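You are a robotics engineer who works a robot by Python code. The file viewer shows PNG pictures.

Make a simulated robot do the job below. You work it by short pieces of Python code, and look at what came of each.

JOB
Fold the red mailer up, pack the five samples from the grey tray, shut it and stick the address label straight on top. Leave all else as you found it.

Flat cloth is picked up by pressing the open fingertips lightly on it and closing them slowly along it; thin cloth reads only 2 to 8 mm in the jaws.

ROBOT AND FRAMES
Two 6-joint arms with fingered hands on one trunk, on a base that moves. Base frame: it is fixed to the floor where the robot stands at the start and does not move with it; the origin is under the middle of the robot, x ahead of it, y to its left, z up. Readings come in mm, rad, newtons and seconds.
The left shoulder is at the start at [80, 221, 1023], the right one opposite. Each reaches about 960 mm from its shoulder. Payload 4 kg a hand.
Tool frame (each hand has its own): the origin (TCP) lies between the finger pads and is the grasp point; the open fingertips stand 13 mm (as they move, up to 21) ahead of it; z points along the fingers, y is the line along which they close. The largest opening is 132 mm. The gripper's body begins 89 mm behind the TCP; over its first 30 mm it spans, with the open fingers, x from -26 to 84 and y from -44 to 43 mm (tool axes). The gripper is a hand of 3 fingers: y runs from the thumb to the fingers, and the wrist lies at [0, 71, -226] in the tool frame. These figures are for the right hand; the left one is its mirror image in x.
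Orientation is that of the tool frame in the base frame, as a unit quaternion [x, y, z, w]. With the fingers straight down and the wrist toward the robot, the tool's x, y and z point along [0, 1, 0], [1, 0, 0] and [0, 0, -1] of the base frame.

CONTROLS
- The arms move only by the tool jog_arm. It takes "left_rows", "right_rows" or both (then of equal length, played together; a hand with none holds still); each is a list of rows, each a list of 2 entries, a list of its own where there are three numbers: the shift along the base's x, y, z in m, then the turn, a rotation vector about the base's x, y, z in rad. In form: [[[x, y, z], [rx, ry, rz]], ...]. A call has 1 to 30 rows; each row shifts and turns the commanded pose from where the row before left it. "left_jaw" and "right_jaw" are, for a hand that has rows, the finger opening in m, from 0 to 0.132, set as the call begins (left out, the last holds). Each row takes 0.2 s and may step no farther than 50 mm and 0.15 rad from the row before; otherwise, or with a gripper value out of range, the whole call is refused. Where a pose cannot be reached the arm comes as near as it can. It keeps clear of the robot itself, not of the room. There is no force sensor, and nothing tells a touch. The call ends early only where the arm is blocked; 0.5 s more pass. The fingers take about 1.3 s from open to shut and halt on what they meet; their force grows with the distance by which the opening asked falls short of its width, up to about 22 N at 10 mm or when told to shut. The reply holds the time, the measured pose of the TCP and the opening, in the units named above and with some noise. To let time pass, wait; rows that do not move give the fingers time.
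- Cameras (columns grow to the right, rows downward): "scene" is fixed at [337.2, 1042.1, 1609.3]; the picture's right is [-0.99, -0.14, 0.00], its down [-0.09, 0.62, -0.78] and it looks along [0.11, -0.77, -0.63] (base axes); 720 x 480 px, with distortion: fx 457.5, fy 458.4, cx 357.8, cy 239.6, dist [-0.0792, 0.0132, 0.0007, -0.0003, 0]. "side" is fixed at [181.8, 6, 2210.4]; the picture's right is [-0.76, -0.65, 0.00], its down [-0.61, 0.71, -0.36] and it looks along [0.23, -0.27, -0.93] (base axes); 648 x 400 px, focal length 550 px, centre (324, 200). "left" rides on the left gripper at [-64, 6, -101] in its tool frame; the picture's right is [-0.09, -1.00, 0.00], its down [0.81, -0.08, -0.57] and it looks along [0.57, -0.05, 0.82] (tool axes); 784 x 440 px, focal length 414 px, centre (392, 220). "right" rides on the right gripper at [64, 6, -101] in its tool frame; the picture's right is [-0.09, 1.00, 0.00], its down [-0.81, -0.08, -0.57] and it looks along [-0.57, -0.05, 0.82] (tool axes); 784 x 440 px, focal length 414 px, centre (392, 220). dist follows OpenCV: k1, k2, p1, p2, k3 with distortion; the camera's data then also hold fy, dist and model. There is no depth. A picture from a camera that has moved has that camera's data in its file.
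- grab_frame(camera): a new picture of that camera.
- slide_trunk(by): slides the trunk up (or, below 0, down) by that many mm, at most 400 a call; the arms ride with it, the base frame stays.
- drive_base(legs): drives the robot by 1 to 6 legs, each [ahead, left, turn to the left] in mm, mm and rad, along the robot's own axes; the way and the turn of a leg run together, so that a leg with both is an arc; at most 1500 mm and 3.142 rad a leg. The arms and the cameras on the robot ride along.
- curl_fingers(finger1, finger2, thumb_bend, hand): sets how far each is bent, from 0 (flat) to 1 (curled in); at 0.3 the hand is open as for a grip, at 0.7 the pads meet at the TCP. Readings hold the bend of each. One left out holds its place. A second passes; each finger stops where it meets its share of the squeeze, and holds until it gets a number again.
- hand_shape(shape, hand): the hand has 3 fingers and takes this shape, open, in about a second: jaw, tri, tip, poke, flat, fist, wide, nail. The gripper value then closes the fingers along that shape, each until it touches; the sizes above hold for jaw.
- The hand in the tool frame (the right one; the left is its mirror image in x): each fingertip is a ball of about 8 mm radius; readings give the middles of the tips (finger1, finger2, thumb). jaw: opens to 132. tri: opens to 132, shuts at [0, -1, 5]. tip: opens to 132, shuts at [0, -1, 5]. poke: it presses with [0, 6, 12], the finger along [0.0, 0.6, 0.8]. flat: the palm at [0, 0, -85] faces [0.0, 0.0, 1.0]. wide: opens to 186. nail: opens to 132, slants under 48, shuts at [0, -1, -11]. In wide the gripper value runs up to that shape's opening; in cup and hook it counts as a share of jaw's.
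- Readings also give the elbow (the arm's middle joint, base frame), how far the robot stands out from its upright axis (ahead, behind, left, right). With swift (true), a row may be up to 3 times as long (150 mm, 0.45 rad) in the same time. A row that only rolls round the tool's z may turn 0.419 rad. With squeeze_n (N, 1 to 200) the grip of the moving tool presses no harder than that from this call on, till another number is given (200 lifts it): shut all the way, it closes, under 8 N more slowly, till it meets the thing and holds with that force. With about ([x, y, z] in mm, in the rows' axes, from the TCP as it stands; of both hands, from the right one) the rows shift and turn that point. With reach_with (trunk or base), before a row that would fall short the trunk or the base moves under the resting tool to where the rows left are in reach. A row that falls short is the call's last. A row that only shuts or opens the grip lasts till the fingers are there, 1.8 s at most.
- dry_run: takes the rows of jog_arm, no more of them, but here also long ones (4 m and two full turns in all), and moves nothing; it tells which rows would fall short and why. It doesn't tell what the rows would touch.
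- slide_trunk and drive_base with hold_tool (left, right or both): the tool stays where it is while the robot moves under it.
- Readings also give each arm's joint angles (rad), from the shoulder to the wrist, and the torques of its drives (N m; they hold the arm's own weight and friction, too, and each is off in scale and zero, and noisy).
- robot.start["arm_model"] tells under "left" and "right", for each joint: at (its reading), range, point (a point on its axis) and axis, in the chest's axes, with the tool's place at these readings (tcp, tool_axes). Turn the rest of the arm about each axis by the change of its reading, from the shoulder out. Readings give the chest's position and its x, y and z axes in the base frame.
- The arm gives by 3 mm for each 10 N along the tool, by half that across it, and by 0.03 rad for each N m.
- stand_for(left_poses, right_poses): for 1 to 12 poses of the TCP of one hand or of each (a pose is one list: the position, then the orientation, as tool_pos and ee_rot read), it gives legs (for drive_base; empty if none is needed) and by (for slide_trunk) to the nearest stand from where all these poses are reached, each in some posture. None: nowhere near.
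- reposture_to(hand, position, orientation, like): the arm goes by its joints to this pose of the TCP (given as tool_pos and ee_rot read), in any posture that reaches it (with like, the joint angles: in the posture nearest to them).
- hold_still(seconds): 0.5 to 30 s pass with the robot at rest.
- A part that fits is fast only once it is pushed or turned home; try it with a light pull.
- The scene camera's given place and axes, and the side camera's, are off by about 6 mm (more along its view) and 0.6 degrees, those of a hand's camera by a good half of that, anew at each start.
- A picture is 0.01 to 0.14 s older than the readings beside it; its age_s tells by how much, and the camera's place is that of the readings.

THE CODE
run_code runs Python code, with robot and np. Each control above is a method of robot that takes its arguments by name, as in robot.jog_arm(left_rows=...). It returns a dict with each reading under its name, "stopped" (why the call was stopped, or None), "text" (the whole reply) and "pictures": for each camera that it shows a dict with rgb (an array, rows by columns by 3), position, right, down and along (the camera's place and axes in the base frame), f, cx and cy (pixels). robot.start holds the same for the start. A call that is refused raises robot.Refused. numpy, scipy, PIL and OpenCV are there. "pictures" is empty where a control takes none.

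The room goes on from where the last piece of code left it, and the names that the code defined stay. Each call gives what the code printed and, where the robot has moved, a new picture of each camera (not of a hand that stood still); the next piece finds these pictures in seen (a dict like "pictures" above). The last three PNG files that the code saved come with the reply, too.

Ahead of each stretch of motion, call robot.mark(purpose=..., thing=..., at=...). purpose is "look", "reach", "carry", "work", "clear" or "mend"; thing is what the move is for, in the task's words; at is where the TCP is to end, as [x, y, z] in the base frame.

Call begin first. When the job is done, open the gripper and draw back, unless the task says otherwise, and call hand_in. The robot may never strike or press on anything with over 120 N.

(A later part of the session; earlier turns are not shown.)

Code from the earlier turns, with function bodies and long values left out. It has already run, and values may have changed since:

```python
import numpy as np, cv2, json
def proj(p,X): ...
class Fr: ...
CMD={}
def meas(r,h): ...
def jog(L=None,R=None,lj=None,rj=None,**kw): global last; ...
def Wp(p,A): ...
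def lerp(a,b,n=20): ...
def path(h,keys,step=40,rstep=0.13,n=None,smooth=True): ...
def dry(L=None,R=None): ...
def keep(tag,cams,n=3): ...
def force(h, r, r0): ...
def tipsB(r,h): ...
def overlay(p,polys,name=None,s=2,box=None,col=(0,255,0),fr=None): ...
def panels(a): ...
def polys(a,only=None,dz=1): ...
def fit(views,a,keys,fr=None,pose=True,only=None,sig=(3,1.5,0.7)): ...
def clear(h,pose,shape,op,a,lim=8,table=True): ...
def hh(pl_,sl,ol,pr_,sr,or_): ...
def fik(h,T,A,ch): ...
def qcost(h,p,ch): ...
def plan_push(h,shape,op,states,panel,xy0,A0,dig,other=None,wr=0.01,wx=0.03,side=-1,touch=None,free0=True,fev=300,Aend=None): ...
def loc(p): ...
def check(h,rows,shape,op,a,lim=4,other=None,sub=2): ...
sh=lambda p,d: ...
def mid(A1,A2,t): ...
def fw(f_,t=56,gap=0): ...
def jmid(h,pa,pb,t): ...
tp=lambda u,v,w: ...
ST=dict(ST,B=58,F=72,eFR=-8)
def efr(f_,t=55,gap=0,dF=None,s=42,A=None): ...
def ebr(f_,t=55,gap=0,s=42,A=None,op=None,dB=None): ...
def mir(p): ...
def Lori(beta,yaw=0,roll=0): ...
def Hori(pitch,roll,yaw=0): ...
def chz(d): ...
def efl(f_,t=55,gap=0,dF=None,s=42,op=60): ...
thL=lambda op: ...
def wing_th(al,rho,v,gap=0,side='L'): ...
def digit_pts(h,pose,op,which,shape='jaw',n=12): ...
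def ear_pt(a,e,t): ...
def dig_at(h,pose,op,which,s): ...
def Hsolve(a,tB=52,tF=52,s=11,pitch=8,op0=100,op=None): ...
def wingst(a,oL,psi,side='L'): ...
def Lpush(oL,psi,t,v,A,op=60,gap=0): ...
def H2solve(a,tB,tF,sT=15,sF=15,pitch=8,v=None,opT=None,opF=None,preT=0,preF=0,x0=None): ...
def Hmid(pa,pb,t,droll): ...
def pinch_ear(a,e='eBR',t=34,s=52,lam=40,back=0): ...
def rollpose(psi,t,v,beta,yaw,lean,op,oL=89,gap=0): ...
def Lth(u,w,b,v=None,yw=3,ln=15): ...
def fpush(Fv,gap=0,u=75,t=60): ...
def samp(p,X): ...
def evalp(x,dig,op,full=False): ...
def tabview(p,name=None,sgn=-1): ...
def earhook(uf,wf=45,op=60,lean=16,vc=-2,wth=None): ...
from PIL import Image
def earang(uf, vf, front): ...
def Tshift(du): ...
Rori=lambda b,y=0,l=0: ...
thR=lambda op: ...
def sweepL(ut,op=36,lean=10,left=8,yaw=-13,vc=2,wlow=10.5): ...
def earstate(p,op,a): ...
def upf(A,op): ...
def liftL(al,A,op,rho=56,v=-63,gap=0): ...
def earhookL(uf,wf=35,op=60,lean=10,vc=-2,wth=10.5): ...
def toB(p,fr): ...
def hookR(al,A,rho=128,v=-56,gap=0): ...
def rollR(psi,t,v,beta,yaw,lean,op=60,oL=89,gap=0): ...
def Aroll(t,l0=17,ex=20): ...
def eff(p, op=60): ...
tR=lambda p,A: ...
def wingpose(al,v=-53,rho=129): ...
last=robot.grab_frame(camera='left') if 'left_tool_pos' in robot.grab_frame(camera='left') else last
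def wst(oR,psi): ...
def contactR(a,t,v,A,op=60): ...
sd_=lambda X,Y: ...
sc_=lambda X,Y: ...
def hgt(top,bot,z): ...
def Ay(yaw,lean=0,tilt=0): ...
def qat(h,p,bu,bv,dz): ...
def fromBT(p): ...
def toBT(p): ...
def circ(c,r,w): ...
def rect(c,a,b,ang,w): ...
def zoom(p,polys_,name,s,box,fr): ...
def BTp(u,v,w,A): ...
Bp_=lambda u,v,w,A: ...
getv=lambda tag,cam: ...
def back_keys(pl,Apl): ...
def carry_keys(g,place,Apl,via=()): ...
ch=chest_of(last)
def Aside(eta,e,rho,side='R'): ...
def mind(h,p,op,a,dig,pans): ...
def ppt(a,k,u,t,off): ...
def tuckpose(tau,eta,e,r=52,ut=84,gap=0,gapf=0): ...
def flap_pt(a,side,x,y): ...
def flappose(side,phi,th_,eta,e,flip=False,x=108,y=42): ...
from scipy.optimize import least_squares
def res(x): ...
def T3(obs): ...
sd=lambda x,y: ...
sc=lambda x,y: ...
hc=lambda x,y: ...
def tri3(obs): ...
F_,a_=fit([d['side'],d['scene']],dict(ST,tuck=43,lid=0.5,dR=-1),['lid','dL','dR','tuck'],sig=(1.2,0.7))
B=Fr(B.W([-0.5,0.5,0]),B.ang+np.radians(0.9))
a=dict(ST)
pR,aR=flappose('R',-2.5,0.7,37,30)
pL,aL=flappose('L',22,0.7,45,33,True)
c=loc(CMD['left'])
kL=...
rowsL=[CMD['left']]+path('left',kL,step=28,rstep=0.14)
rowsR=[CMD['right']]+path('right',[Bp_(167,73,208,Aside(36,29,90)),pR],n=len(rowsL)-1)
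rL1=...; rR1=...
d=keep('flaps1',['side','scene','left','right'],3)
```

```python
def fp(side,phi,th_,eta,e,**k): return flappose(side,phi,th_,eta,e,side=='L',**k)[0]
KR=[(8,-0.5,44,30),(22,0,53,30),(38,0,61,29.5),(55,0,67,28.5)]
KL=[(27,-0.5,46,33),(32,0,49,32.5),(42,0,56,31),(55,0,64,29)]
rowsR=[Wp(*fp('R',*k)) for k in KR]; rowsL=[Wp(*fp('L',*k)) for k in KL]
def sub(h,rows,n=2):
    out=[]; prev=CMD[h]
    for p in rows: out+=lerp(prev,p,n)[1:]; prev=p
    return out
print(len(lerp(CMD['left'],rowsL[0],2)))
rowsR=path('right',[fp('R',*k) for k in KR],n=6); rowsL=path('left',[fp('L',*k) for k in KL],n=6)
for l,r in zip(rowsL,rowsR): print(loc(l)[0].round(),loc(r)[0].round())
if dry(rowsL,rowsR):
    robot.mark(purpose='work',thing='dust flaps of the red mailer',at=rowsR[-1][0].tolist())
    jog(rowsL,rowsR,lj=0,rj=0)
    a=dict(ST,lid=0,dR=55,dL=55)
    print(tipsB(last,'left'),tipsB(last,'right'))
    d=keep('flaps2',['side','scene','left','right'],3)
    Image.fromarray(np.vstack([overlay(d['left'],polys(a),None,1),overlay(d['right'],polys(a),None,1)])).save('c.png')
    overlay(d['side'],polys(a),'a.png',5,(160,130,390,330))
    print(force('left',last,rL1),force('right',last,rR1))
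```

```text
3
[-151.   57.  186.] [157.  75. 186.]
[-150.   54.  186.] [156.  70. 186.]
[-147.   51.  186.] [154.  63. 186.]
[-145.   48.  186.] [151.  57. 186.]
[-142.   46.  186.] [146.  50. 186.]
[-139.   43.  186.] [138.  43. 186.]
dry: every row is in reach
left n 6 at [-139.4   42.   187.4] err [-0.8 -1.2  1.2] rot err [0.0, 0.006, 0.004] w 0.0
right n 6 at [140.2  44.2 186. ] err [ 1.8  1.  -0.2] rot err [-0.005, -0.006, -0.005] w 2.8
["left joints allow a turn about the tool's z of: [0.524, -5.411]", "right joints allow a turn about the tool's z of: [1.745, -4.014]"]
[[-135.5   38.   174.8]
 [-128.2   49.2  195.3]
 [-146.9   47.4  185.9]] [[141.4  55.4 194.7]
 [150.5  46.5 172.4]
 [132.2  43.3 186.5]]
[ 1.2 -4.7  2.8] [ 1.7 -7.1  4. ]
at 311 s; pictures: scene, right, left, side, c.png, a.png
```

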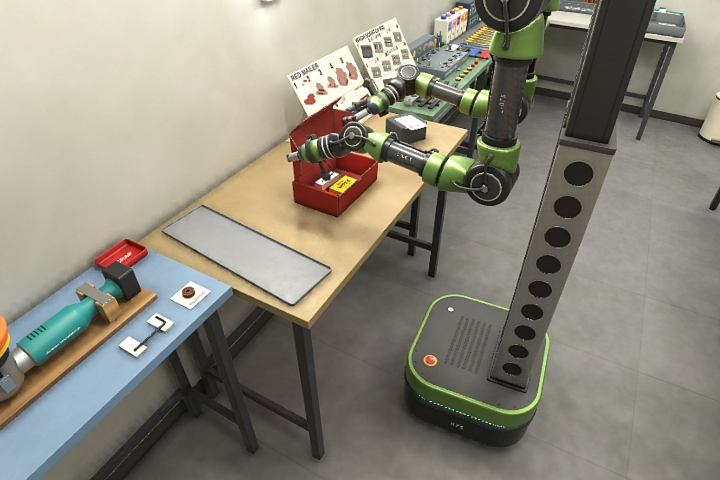

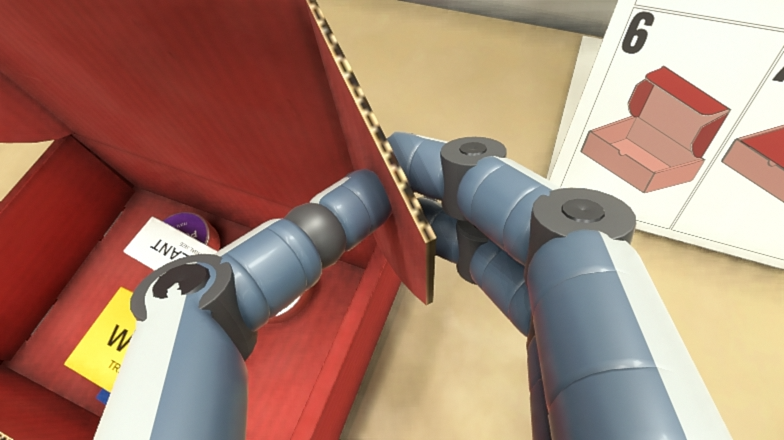

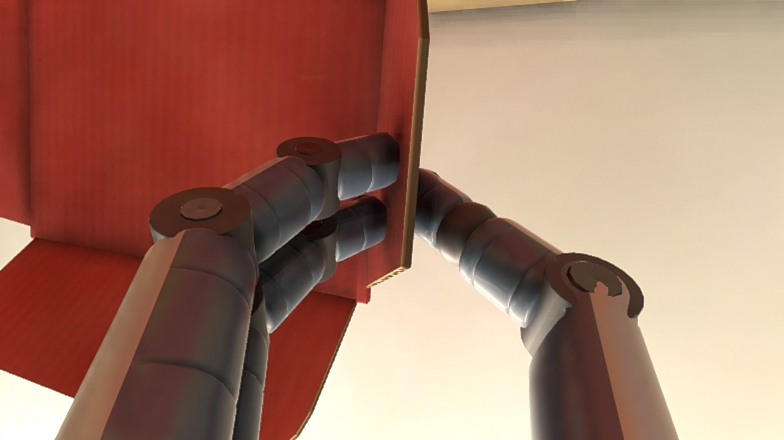

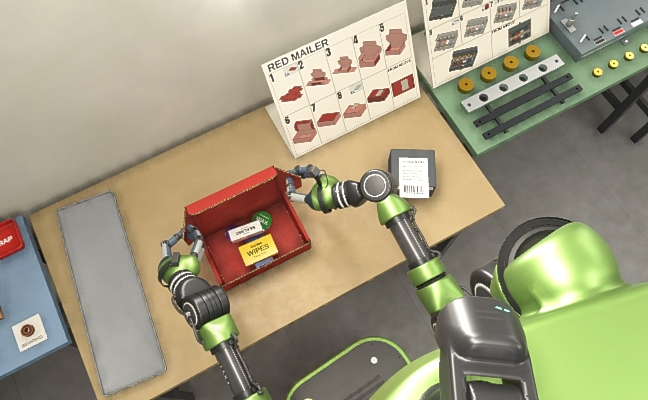

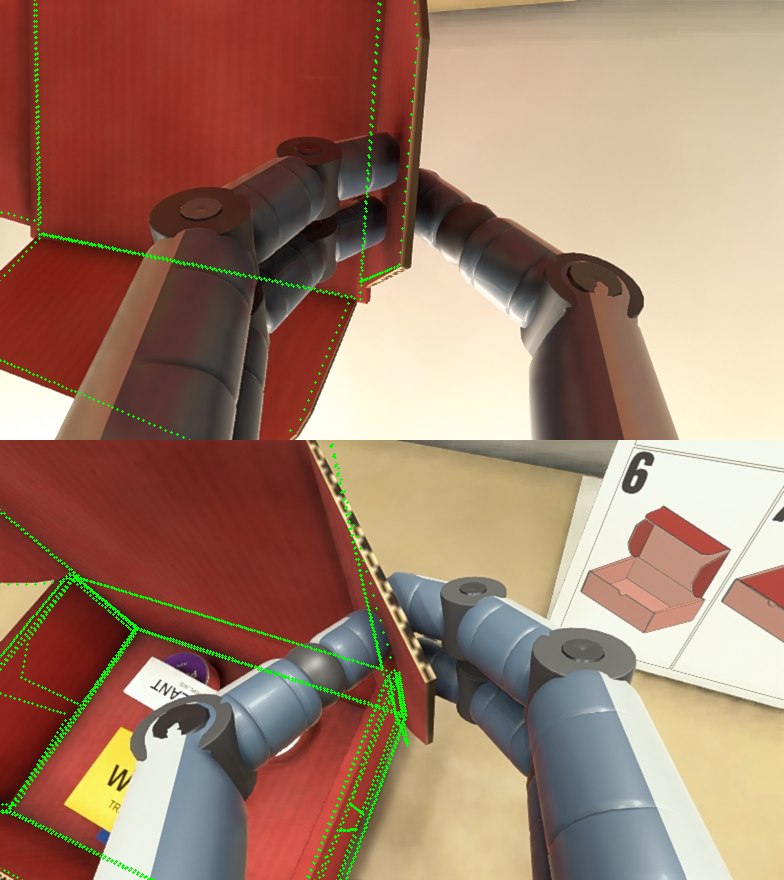

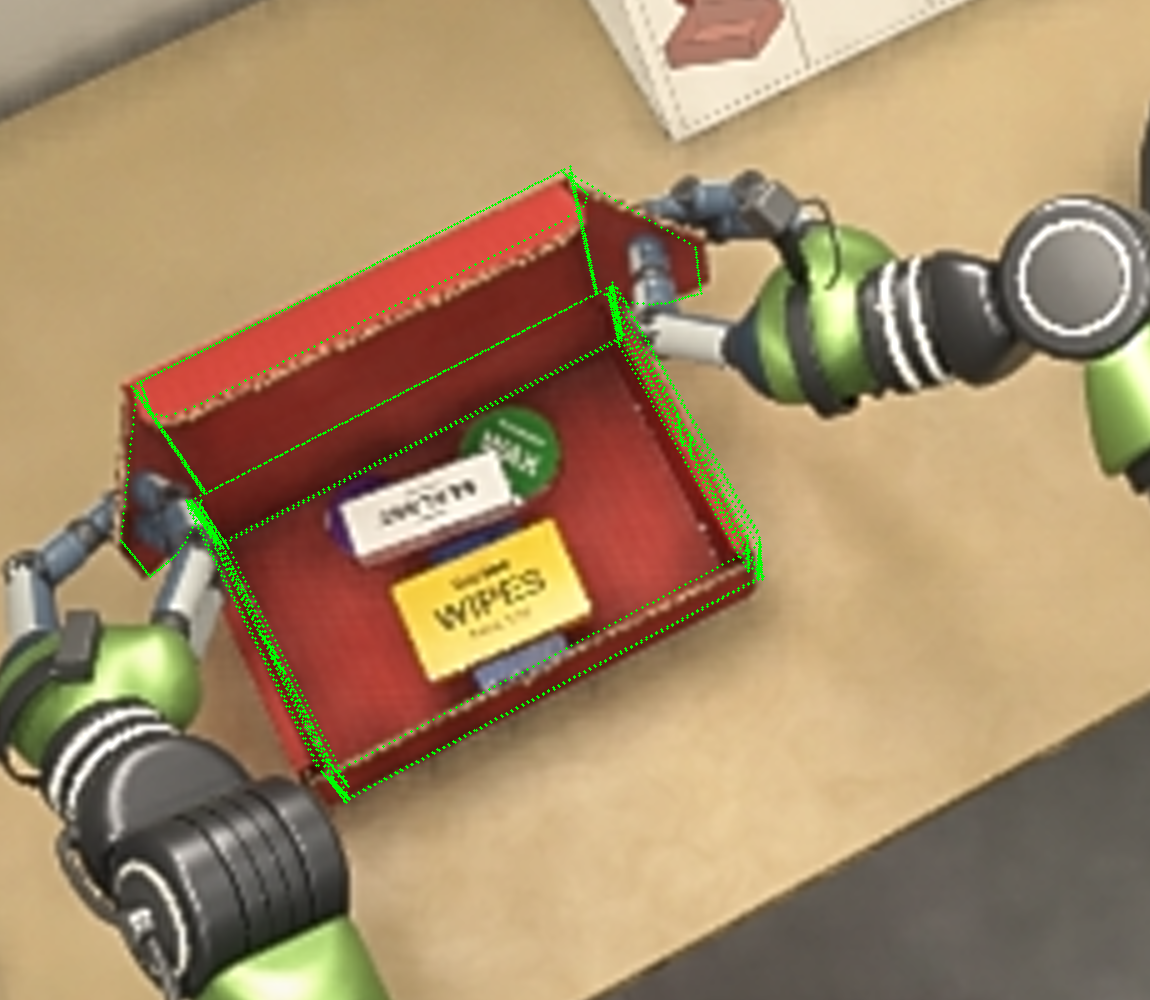

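```python
F_,a_=fit([d['side'],d['scene']],dict(ST,lid=0.5,dR=47,dL=54),['lid','dL','dR','tuck'],sig=(2,1.2,0.7))
Image.fromarray(np.vstack([overlay(d['left'],polys(a_),None,1,fr=F_),overlay(d['right'],polys(a_),None,1,fr=F_)])).save('c.png')
overlay(d['side'],polys(a_),'a.png',5,(160,130,390,330),fr=F_)
overlay(d['scene'],polys(a_),'b.png',5,(270,80,400,230),fr=F_)
for h,s in (('left','L'),('right','R')):
    T,A=meas(last,h); X=F_.L(T+A[:,2]*4); M=panels(a_)['d'+s][0]; print(h,X.round(1),(np.linalg.inv(M)@np.r_[X,1]).round(1))
```

```text
fit [-12.8  -4.9] yaw -2.71 {'lid': np.float64(-0.8), 'dL': np.float64(65.6), 'dR': np.float64(36.3), 'tuck': np.float64(43.8)} -160.5
left [-127.3   44.2  185.4] [108.6  40.6   2.7   1. ]
right [149.   59.5 184.1] [-107.6   42.5   -3.     1. ]
at 311 s; pictures: c.png, a.png, b.png
```

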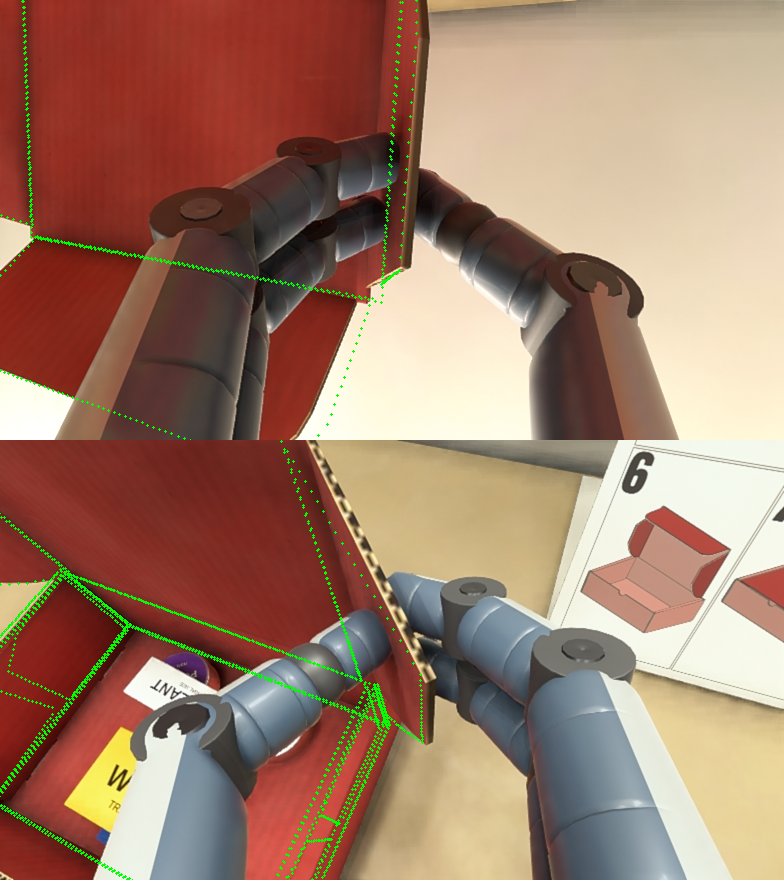

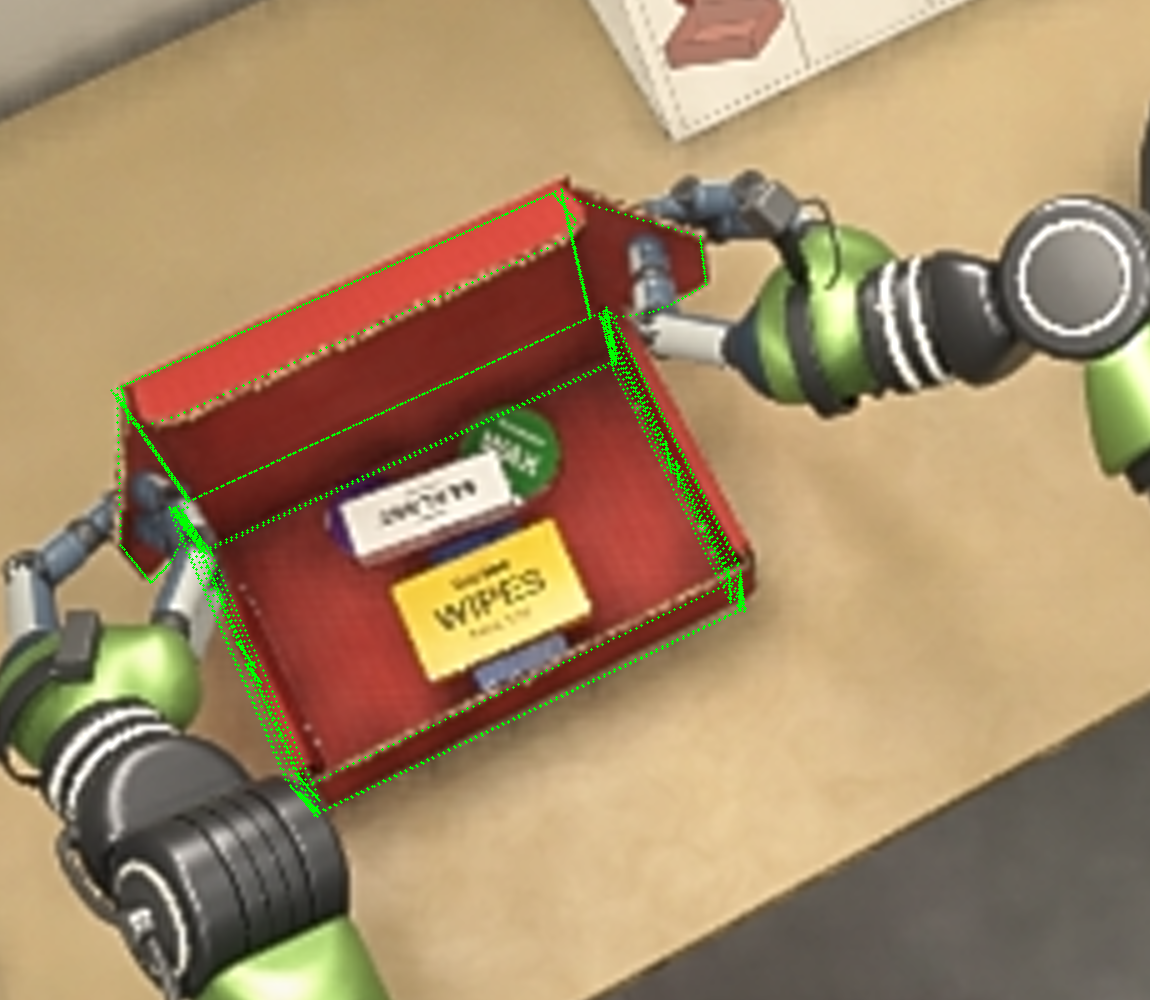

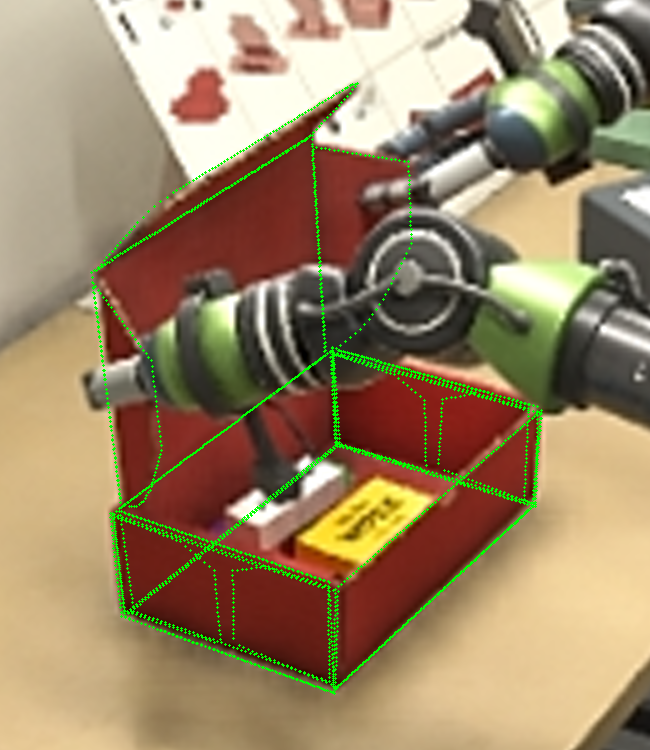

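```python
PT={'lidR':lambda a:ppt(a,'lid',113,155.5,0),'lidL':lambda a:ppt(a,'lid',-113,155.5,0),
 'dRt':lambda a:flap_pt(a,'R',125.6,65.5),'dRb':lambda a:flap_pt(a,'R',68.4,65.5),'dLt':lambda a:flap_pt(a,'L',125.6,65.5),'dLb':lambda a:flap_pt(a,'L',68.4,65.5),
 'FRt':lambda a:np.array([124,-80,77.]),'FRb':lambda a:np.array([124.5,-80,0.]),'FLt':lambda a:np.array([-124,-80,77.]),'FLb':lambda a:np.array([-124.5,-80,0.]),
 'BRt':lambda a:np.array([124,80,77.]),'BRb':lambda a:np.array([124.5,80,0.]),'BLt':lambda a:np.array([-124,80,77.]),'BLb':lambda a:np.array([-124.5,80,0.]),
 'BLi':lambda a:np.array([-115.8,77,2.2]),'tkR':lambda a:ppt(a,'tuck',90,68.5,0),'tkL':lambda a:ppt(a,'tuck',-90,68.5,0)}
def ptfit(obs,a,keys,tip=False):
    def mk(x):
        aa=dict(a); aa.update(zip(keys,x[3:])); return Fr(B.W([x[0],x[1],0]),B.ang+np.radians(x[2])),aa
    def f(x):
        F,aa=mk(x); return np.concatenate([(proj(p,F.W(np.array([PT[k](aa)])))[0]-px)*(1 if p['cam'] in('side','scene') else 0.2) for p,k,px in obs])
    r=least_squares(f,np.r_[0,0,0,[a[k] for k in keys]],loss='soft_l1'); F,aa=mk(r.x)
    print(r.x[:3].round(1),{k:round(float(aa[k]),1) for k in keys}); print([(p['cam'][:2]+k,e.round(1).tolist()) for (p,k,_),e in zip(obs,r.fun.reshape(-1,2)) if abs(e).max()>0.8]); return F,aa
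S,C,Lc,Rc=d['side'],d['scene'],d['left'],d['right']
obs=[(S,'lidR',sd(568,180)),(S,'lidL',sd(124,385)),(S,'dRt',sd(705,243)),(S,'dRb',sd(708,283)),(S,'dLt',sd(120,543)),(S,'dLb',sd(151,579)),(S,'FRt',sd(752,553)),(S,'FRb',sd(755,594)),(S,'FLt',sd(303,773)),
(C,'FLb',sc(337,684)),(C,'BLb',sc(125,608)),(C,'FRb',sc(536,500)),(C,'FRt',sc(542,402)),(C,'lidL',sc(101,268)),(C,'lidR',sc(314,132)),(C,'dRt',sc(408,160)),
(Lc,'lidL',(368,302)),(Lc,'lidR',(31,237)),(Lc,'dLt',(406,267)),(Lc,'dLb',(424,40)),(Rc,'dRt',(431,240)),(Rc,'dRb',(430,303)),(Rc,'BLi',(134,189))]
F_,a_=ptfit(obs,dict(ST,lid=0.5,dR=47,dL=54),['lid','dL','dR'])
for h,s in (('left','L'),('right','R')):
    T,A=meas(last,h); X=F_.L(T+A[:,2]*4); M=panels(a_)['d'+s][0]; print(h,X.round(1),(np.linalg.inv(M)@np.r_[X,1]).round(1))
overlay(d['side'],polys(a_),'a.png',5,(160,130,390,330),fr=F_)
Image.fromarray(np.vstack([overlay(d['left'],polys(a_),None,1,fr=F_),overlay(d['right'],polys(a_),None,1,fr=F_)])).save('c.png')
```

```text
[-5.8 -2.3 -1.8] {'lid': 0.2, 'dL': 59.4, 'dR': 42.0}
[('sidRt', [0.1, -1.5]), ('sidLb', [-0.8, -0.2]), ('siFLt', [-0.2, 0.8]), ('scFLb', [0.3, 0.8]), ('scBLb', [-0.2, 1.2]), ('scFRt', [-0.9, -0.9]), ('ledLb', [-0.2, -1.3]), ('riBLi', [0.9, 0.1])]
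left [-133.5   43.4  185.4] [109.2  42.4   1.2   1. ]
right [143.   54.2 184.1] [-107.9   39.9   -0.6    1. ]
at 311 s; pictures: a.png, c.png
```

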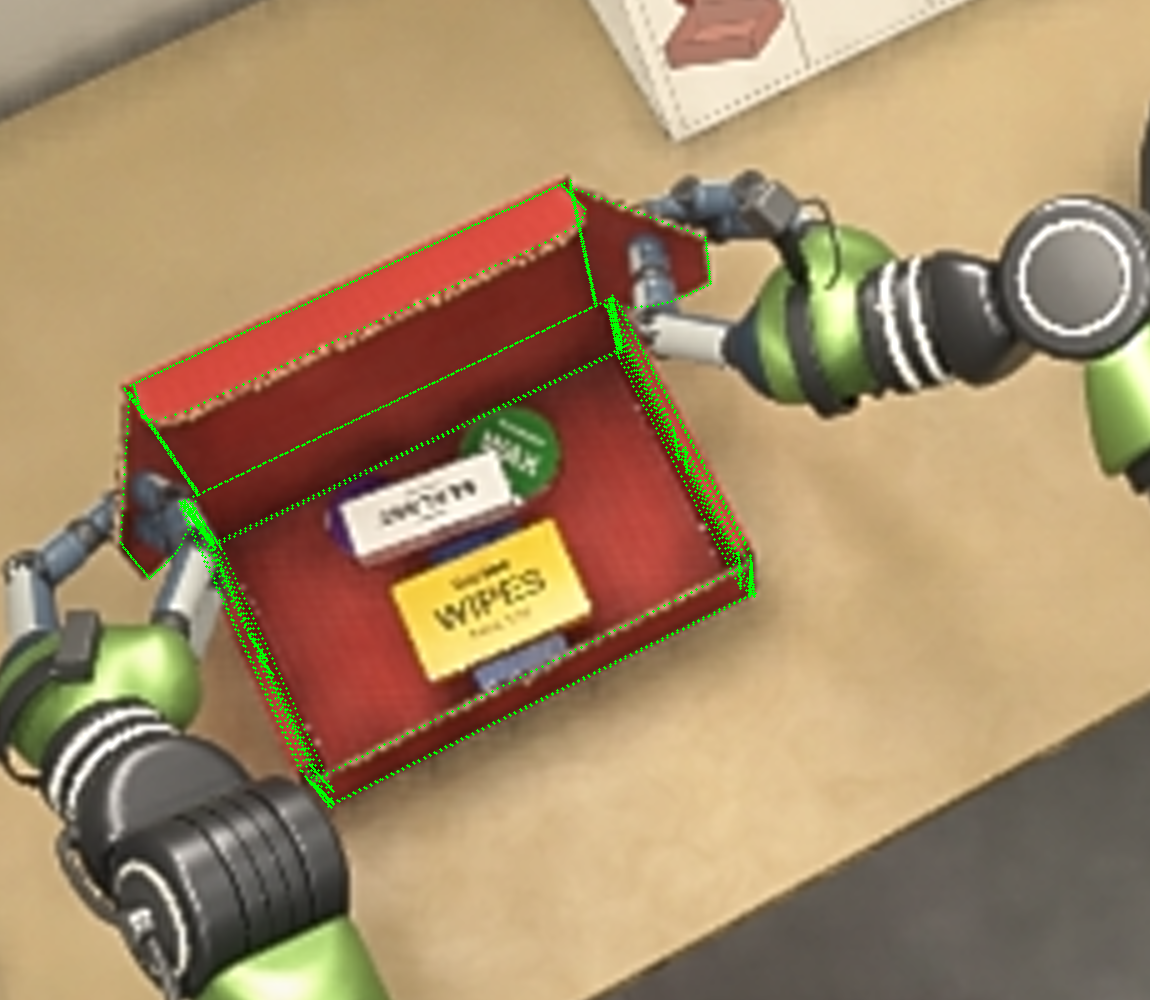

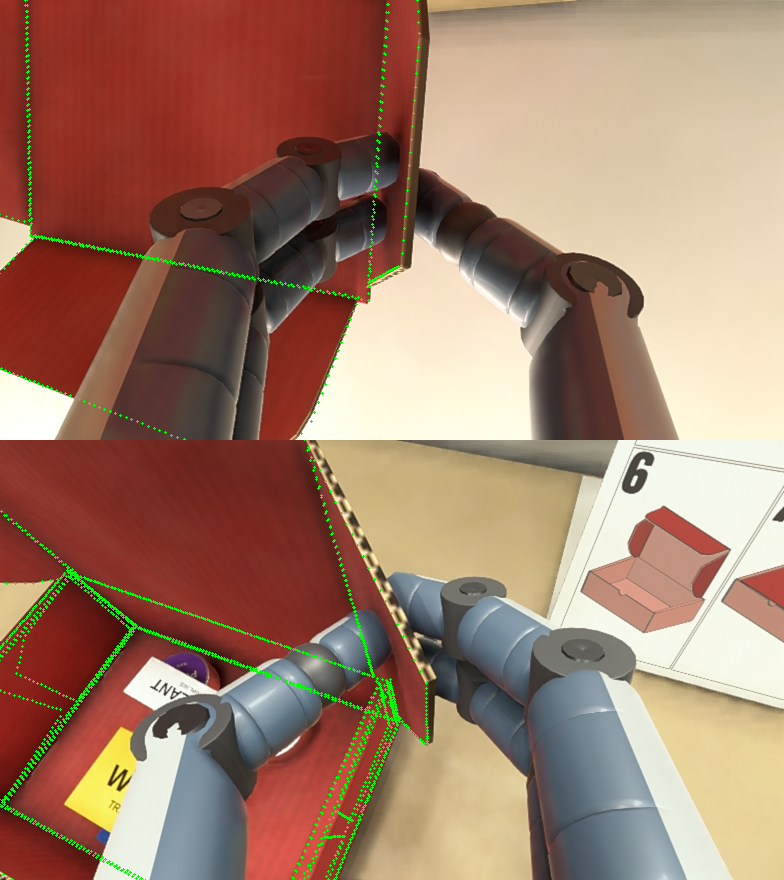

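```python
B=F_; ST.update(lid=0.2,dL=59.4,dR=42)
print(loc(CMD['right'])[0].round(1),fp('R',42,0.2,69,28.5,y=40)[0].round(1),loc(CMD['left'])[0].round(1),fp('L',59.4,0.2,62,29,y=42.4)[0].round(1))
KR=[(58,0.5,78,27.5),(75,1,87,26),(93,2,93,25)]
KL=[(68,0.5,66,28),(79,1,71,26.5),(93,2,77,25)]
rowsR=path('right',[fp('R',*k,y=40.5) for k in KR],n=5); rowsL=path('left',[fp('L',*k,y=42) for k in KL],n=5)
for l,r in zip(rowsL,rowsR): print(loc(l)[0].round(),loc(r)[0].round(),fik('left',*l,ch)[0].round(),fik('right',*r,ch)[0].round(),hh(loc(l),'jaw',2,loc(r),'jaw',2))
if dry(rowsL,rowsR):
    robot.mark(purpose='work',thing='dust flaps of the red mailer',at=rowsR[-1][0].tolist())
    jog(rowsL,rowsR,lj=0,rj=0)
    a=dict(ST,lid=2,dR=93,dL=93)
    print(tipsB(last,'left'),tipsB(last,'right'))
    d=keep('flaps3',['side','scene','left','right'],3)
    Image.fromarray(np.vstack([overlay(d['left'],polys(a),None,1),overlay(d['right'],polys(a),None,1)])).save('c.png')
    overlay(d['side'],polys(a),'a.png',5,(160,130,390,330))
    overlay(d['scene'],polys(a),'b.png',5,(270,80,400,230))
    print(force('left',last,rL1),force('right',last,rR1))
```

```text
[142.8  49.9 186.2] [144.   50.4 186. ] [-134.2   41.4  186.2] [-136.2   40.8  186.1]
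[-128.   36.  186.] [140.  46. 186.] [ -7. -10. 107. -38. -35. -68.] [  2.  -8. 105.  62. -65.  39.] (206, 'f2d', 'thm')
[-124.   35.  186.] [136.  43. 186.] [ -9. -10. 107. -44. -37. -61.] [ -1. -10. 107.  59. -56.  43.] (194, 'f2m', 'thm')
[-120.   34.  185.] [131.  39. 186.] [-12. -10. 106. -49. -40. -55.] [ -6. -12. 108.  54. -47.  49.] (179, 'f2m', 'thm')
[-116.   33.  185.] [123.  36. 185.] [-14. -10. 106. -54. -43. -49.] [-12. -13. 108.  47. -37.  57.] (150, 'wrist', 'palm')
[-112.   32.  185.] [111.  33. 185.] [-17. -10. 105. -58. -47. -44.] [-18. -13. 108.  33. -29.  72.] (118, 'wrist', 'palm')
dry: every row is in reach
left n 5 at [-114.8   29.8  185.9] err [-3.2 -1.8  1.3] rot err [-0.001, 0.0, 0.003] w 0.0
right n 5 at [111.3  34.7 185.2] err [0.6 1.7 0.6] rot err [-0.003, 0.003, -0.01] w 3.5
["left joints allow a turn about the tool's z of: [0.873, -4.887]", "right joints allow a turn about the tool's z of: [0.524, -5.585]"]
[[-109.7   27.   173.1]
 [-107.7   38.2  195.4]
 [-123.4   33.4  184.5]] [[118.   43.6 193.6]
 [118.5  32.2 172.9]
 [103.5  37.5 183.8]]
[ 2.  -7.7  5. ] [ 10.  -24.9  10.3]
at 312 s; pictures: scene, right, left, side, c.png, a.png, b.png
```

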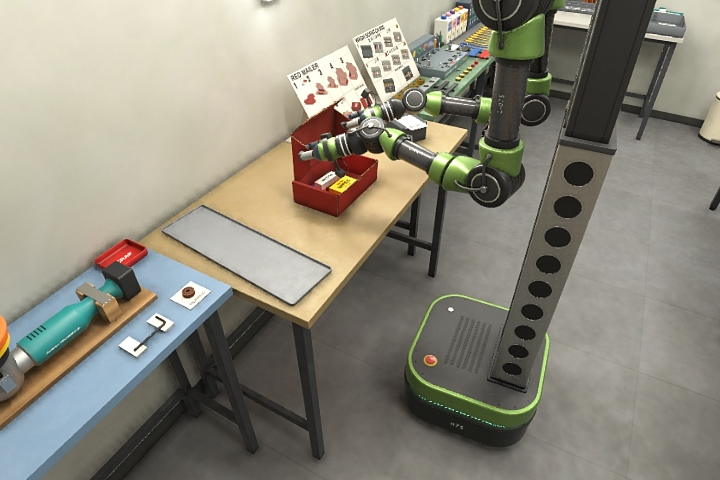

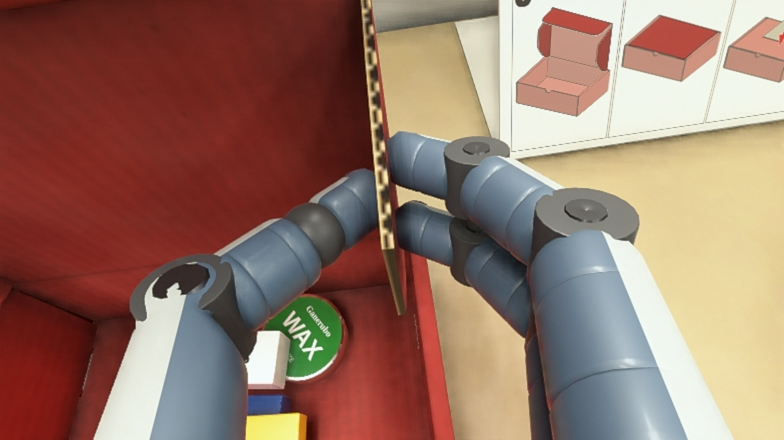

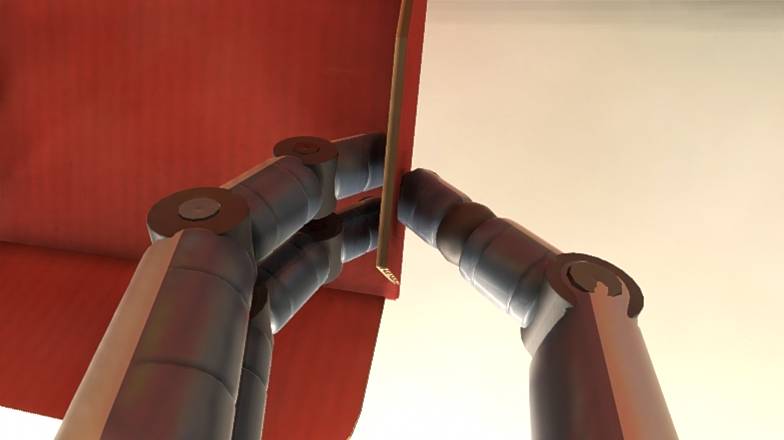

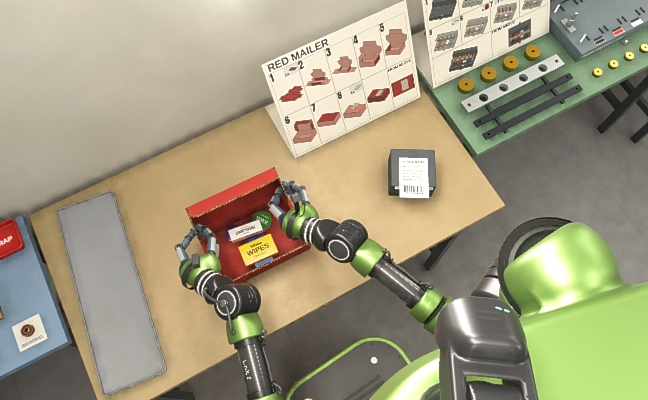

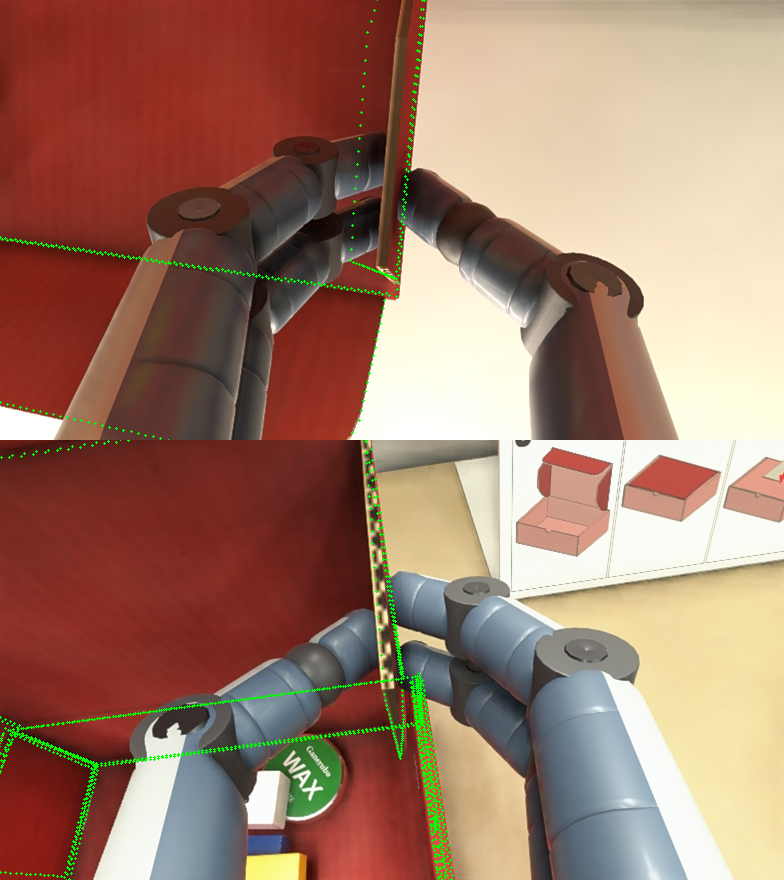

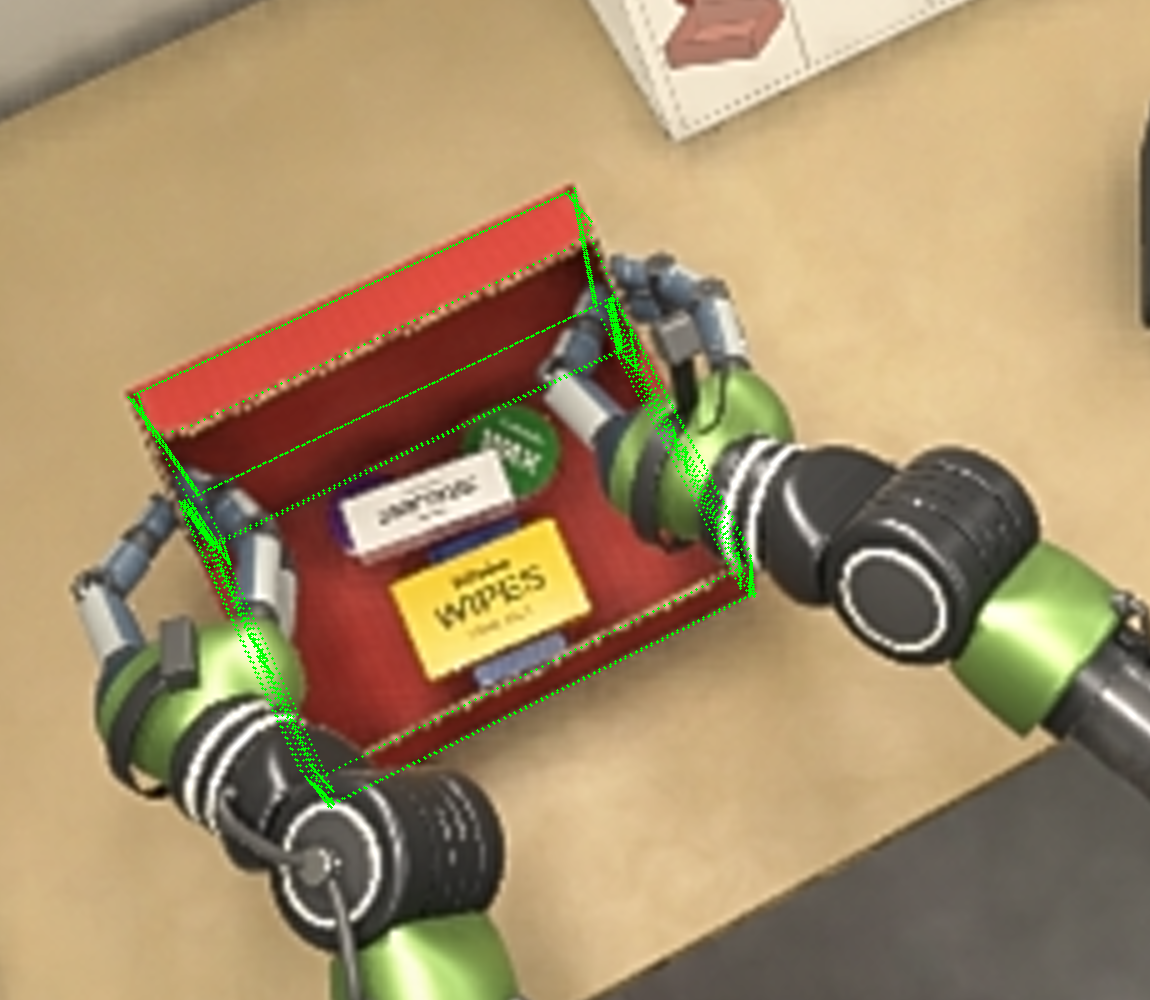

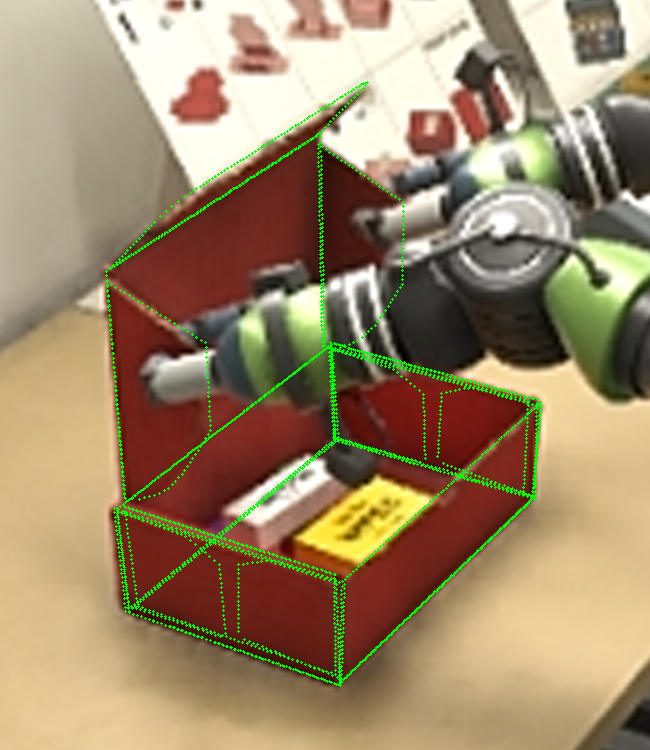

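```python
S,C,Lc,Rc=d['side'],d['scene'],d['left'],d['right']
obs=[(S,'lidR',sd(572,184)),(S,'lidL',sd(127,394)),(S,'FRb',sd(753,593)),
(C,'FLb',sc(340,684)),(C,'BLb',sc(122,610)),(C,'FRb',sc(535,498)),(C,'FRt',sc(541,401)),(C,'lidL',sc(106,269)),(C,'lidR',sc(319,133)),(C,'BLt',sc(111,510)),
(Lc,'lidL',(397,298)),(Lc,'dLt',(381,268)),(Lc,'dLb',(402,38)),(Rc,'dRt',(388,247)),(Rc,'dRb',(402,315)),(Rc,'BLi',(96,321))]
F_,a_=ptfit(obs,dict(ST,lid=2,dR=92,dL=88),['lid','dL','dR'])
for h,s in (('left','L'),('right','R')):
    T,A=meas(last,h); X=F_.L(T+A[:,2]*4); M=panels(a_)['d'+s][0]; print(h,X.round(1),(np.linalg.inv(M)@np.r_[X,1]).round(1))
    T,A=CMD[h]; X=F_.L(T+A[:,2]*4); print('  cmd',X.round(1),(np.linalg.inv(M)@np.r_[X,1]).round(1))
for th_,etaR,etaL,e in ((10,88,77,23),(20,83,77,20),(30,78,76,17),(40,74,74,13),(50,72,72,9),(54,72,72,7)):
    a=dict(ST,lid=th_,dR=93,dL=93,tuck=43); r=fp('R',93,th_,etaR,e); l=fp('L',93,th_,etaL,e)
    ex=lambda D:{k:v for k,v in D.items() if '/d' not in k}
    print(th_,r[0].round(),qcost('right',r,ch)[1].round(),qcost('left',l,ch)[1].round(),ex(clear('right',r,'jaw',2,a,14)),ex(clear('left',l,'jaw',2,a,14)))
```

```text
[0.  0.3 0.1] {'lid': 1.7, 'dL': 86.4, 'dR': 92.9}
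[('riBLi', [1.3, 1.0])]
left [-114.    33.2  184.2] [109.1  44.4   1.8   1. ]
  cmd [-110.8   35.   182.9] [107.7  42.4   4.9   1. ]
right [111.5  37.7 183.5] [-108.3   39.9   -0.6    1. ]
  cmd [110.9  36.  182.9] [-107.8   41.7   -0.     1. ]
10 [111.  17. 177.] [-16. -16. 108.  48. -30.  54.] [-17. -13. 105. -62. -45. -38.] {} {}
20 [111.   1. 165.] [-13. -18. 106.  64. -32.  34.] [-18. -16. 104. -69. -42. -28.] {} {}
30 [112. -14. 151.] [-10. -19. 102.  78. -38.  17.] [-17. -18. 101. -77. -39. -17.] {} {}
40 [112. -25. 134.] [ -7. -19.  97.  89. -43.   1.] [-16. -19.  96. -90. -34.  -1.] {} {}
50 [112. -33. 115.] [ -5. -19.  90.  98. -47. -13.] [ -14.  -19.   90. -107.  -32.   18.] {} {}
54 [112. -36. 107.] [ -5. -18.  87. 102. -48. -19.] [ -14.  -18.   87. -114.  -34.   26.] {'f2d/eFR-': 13, 'f2T/eFR+': 13, 'f2d/oR-': 10, 'f2T/oR+': 10, 'f2d/sR-': 9, 'f2T/sR-': 9, 'f2d/iR+': 12, 'f2T/iR+': 10} {'f1m/F-': 14, 'f1m/F+': 13}
at 312 s; pictures: none, as the robot has not moved
```

```python
B=F_; ST.update(lid=1.7,dL=86.4,dR=92.9)
offL=np.array([4.0,0,0]); offR=np.array([-0.5,0,0])
def both(th_,etaR,etaL,e,phi=93,k=1): return sh(fp('L',phi,th_,etaL,e,y=42.5),offL*k),sh(fp('R',phi,th_,etaR,e,y=41.5),offR)
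KK=[both(6,90,79,24,k=0.8),both(14,87,80,22),both(22,83,79,20),both(30,79,78,17)]
rowsL=path('left',[k[0] for k in KK],n=6); rowsR=path('right',[k[1] for k in KK],n=6)
if dry(rowsL,rowsR):
    robot.mark(purpose='work',thing='lid of the red mailer',at=rowsR[-1][0].tolist())
    jog(rowsL,rowsR,lj=0,rj=0)
    a=dict(ST,lid=30,dR=93,dL=93)
    print(tipsB(last,'left'),tipsB(last,'right'))
    d=keep('lid30',['side','scene','left','right'],3)
    Image.fromarray(np.vstack([overlay(d['left'],polys(a),None,1),overlay(d['right'],polys(a),None,1)])).save('c.png')
    overlay(d['side'],polys(a),'a.png',5,(160,130,390,330))
    overlay(d['scene'],polys(a),'b.png',5,(270,80,400,230))
```

```text
dry: every row is in reach
left n 6 at [-109.9  -15.6  153.7] err [-2.3 -1.6  3.4] rot err [0.012, -0.004, 0.006] w 0.3
right n 6 at [113.3 -12.  153.5] err [2.2 1.2 2.7] rot err [0.01, 0.002, -0.014] w 3.4
["left joints allow a turn about the tool's z of: [1.047, -4.712]", "right joints allow a turn about the tool's z of: [0.873, -4.887]"]
[[-102.7  -15.6  140.6]
 [-105.6   -8.4  163.4]
 [-117.4  -11.4  152.8]] [[117.5  -4.4 164.1]
 [118.8 -10.6 141.9]
 [105.1 -10.9 152.4]]
at 314 s; pictures: scene, right, left, side, c.png, a.png, b.png
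```

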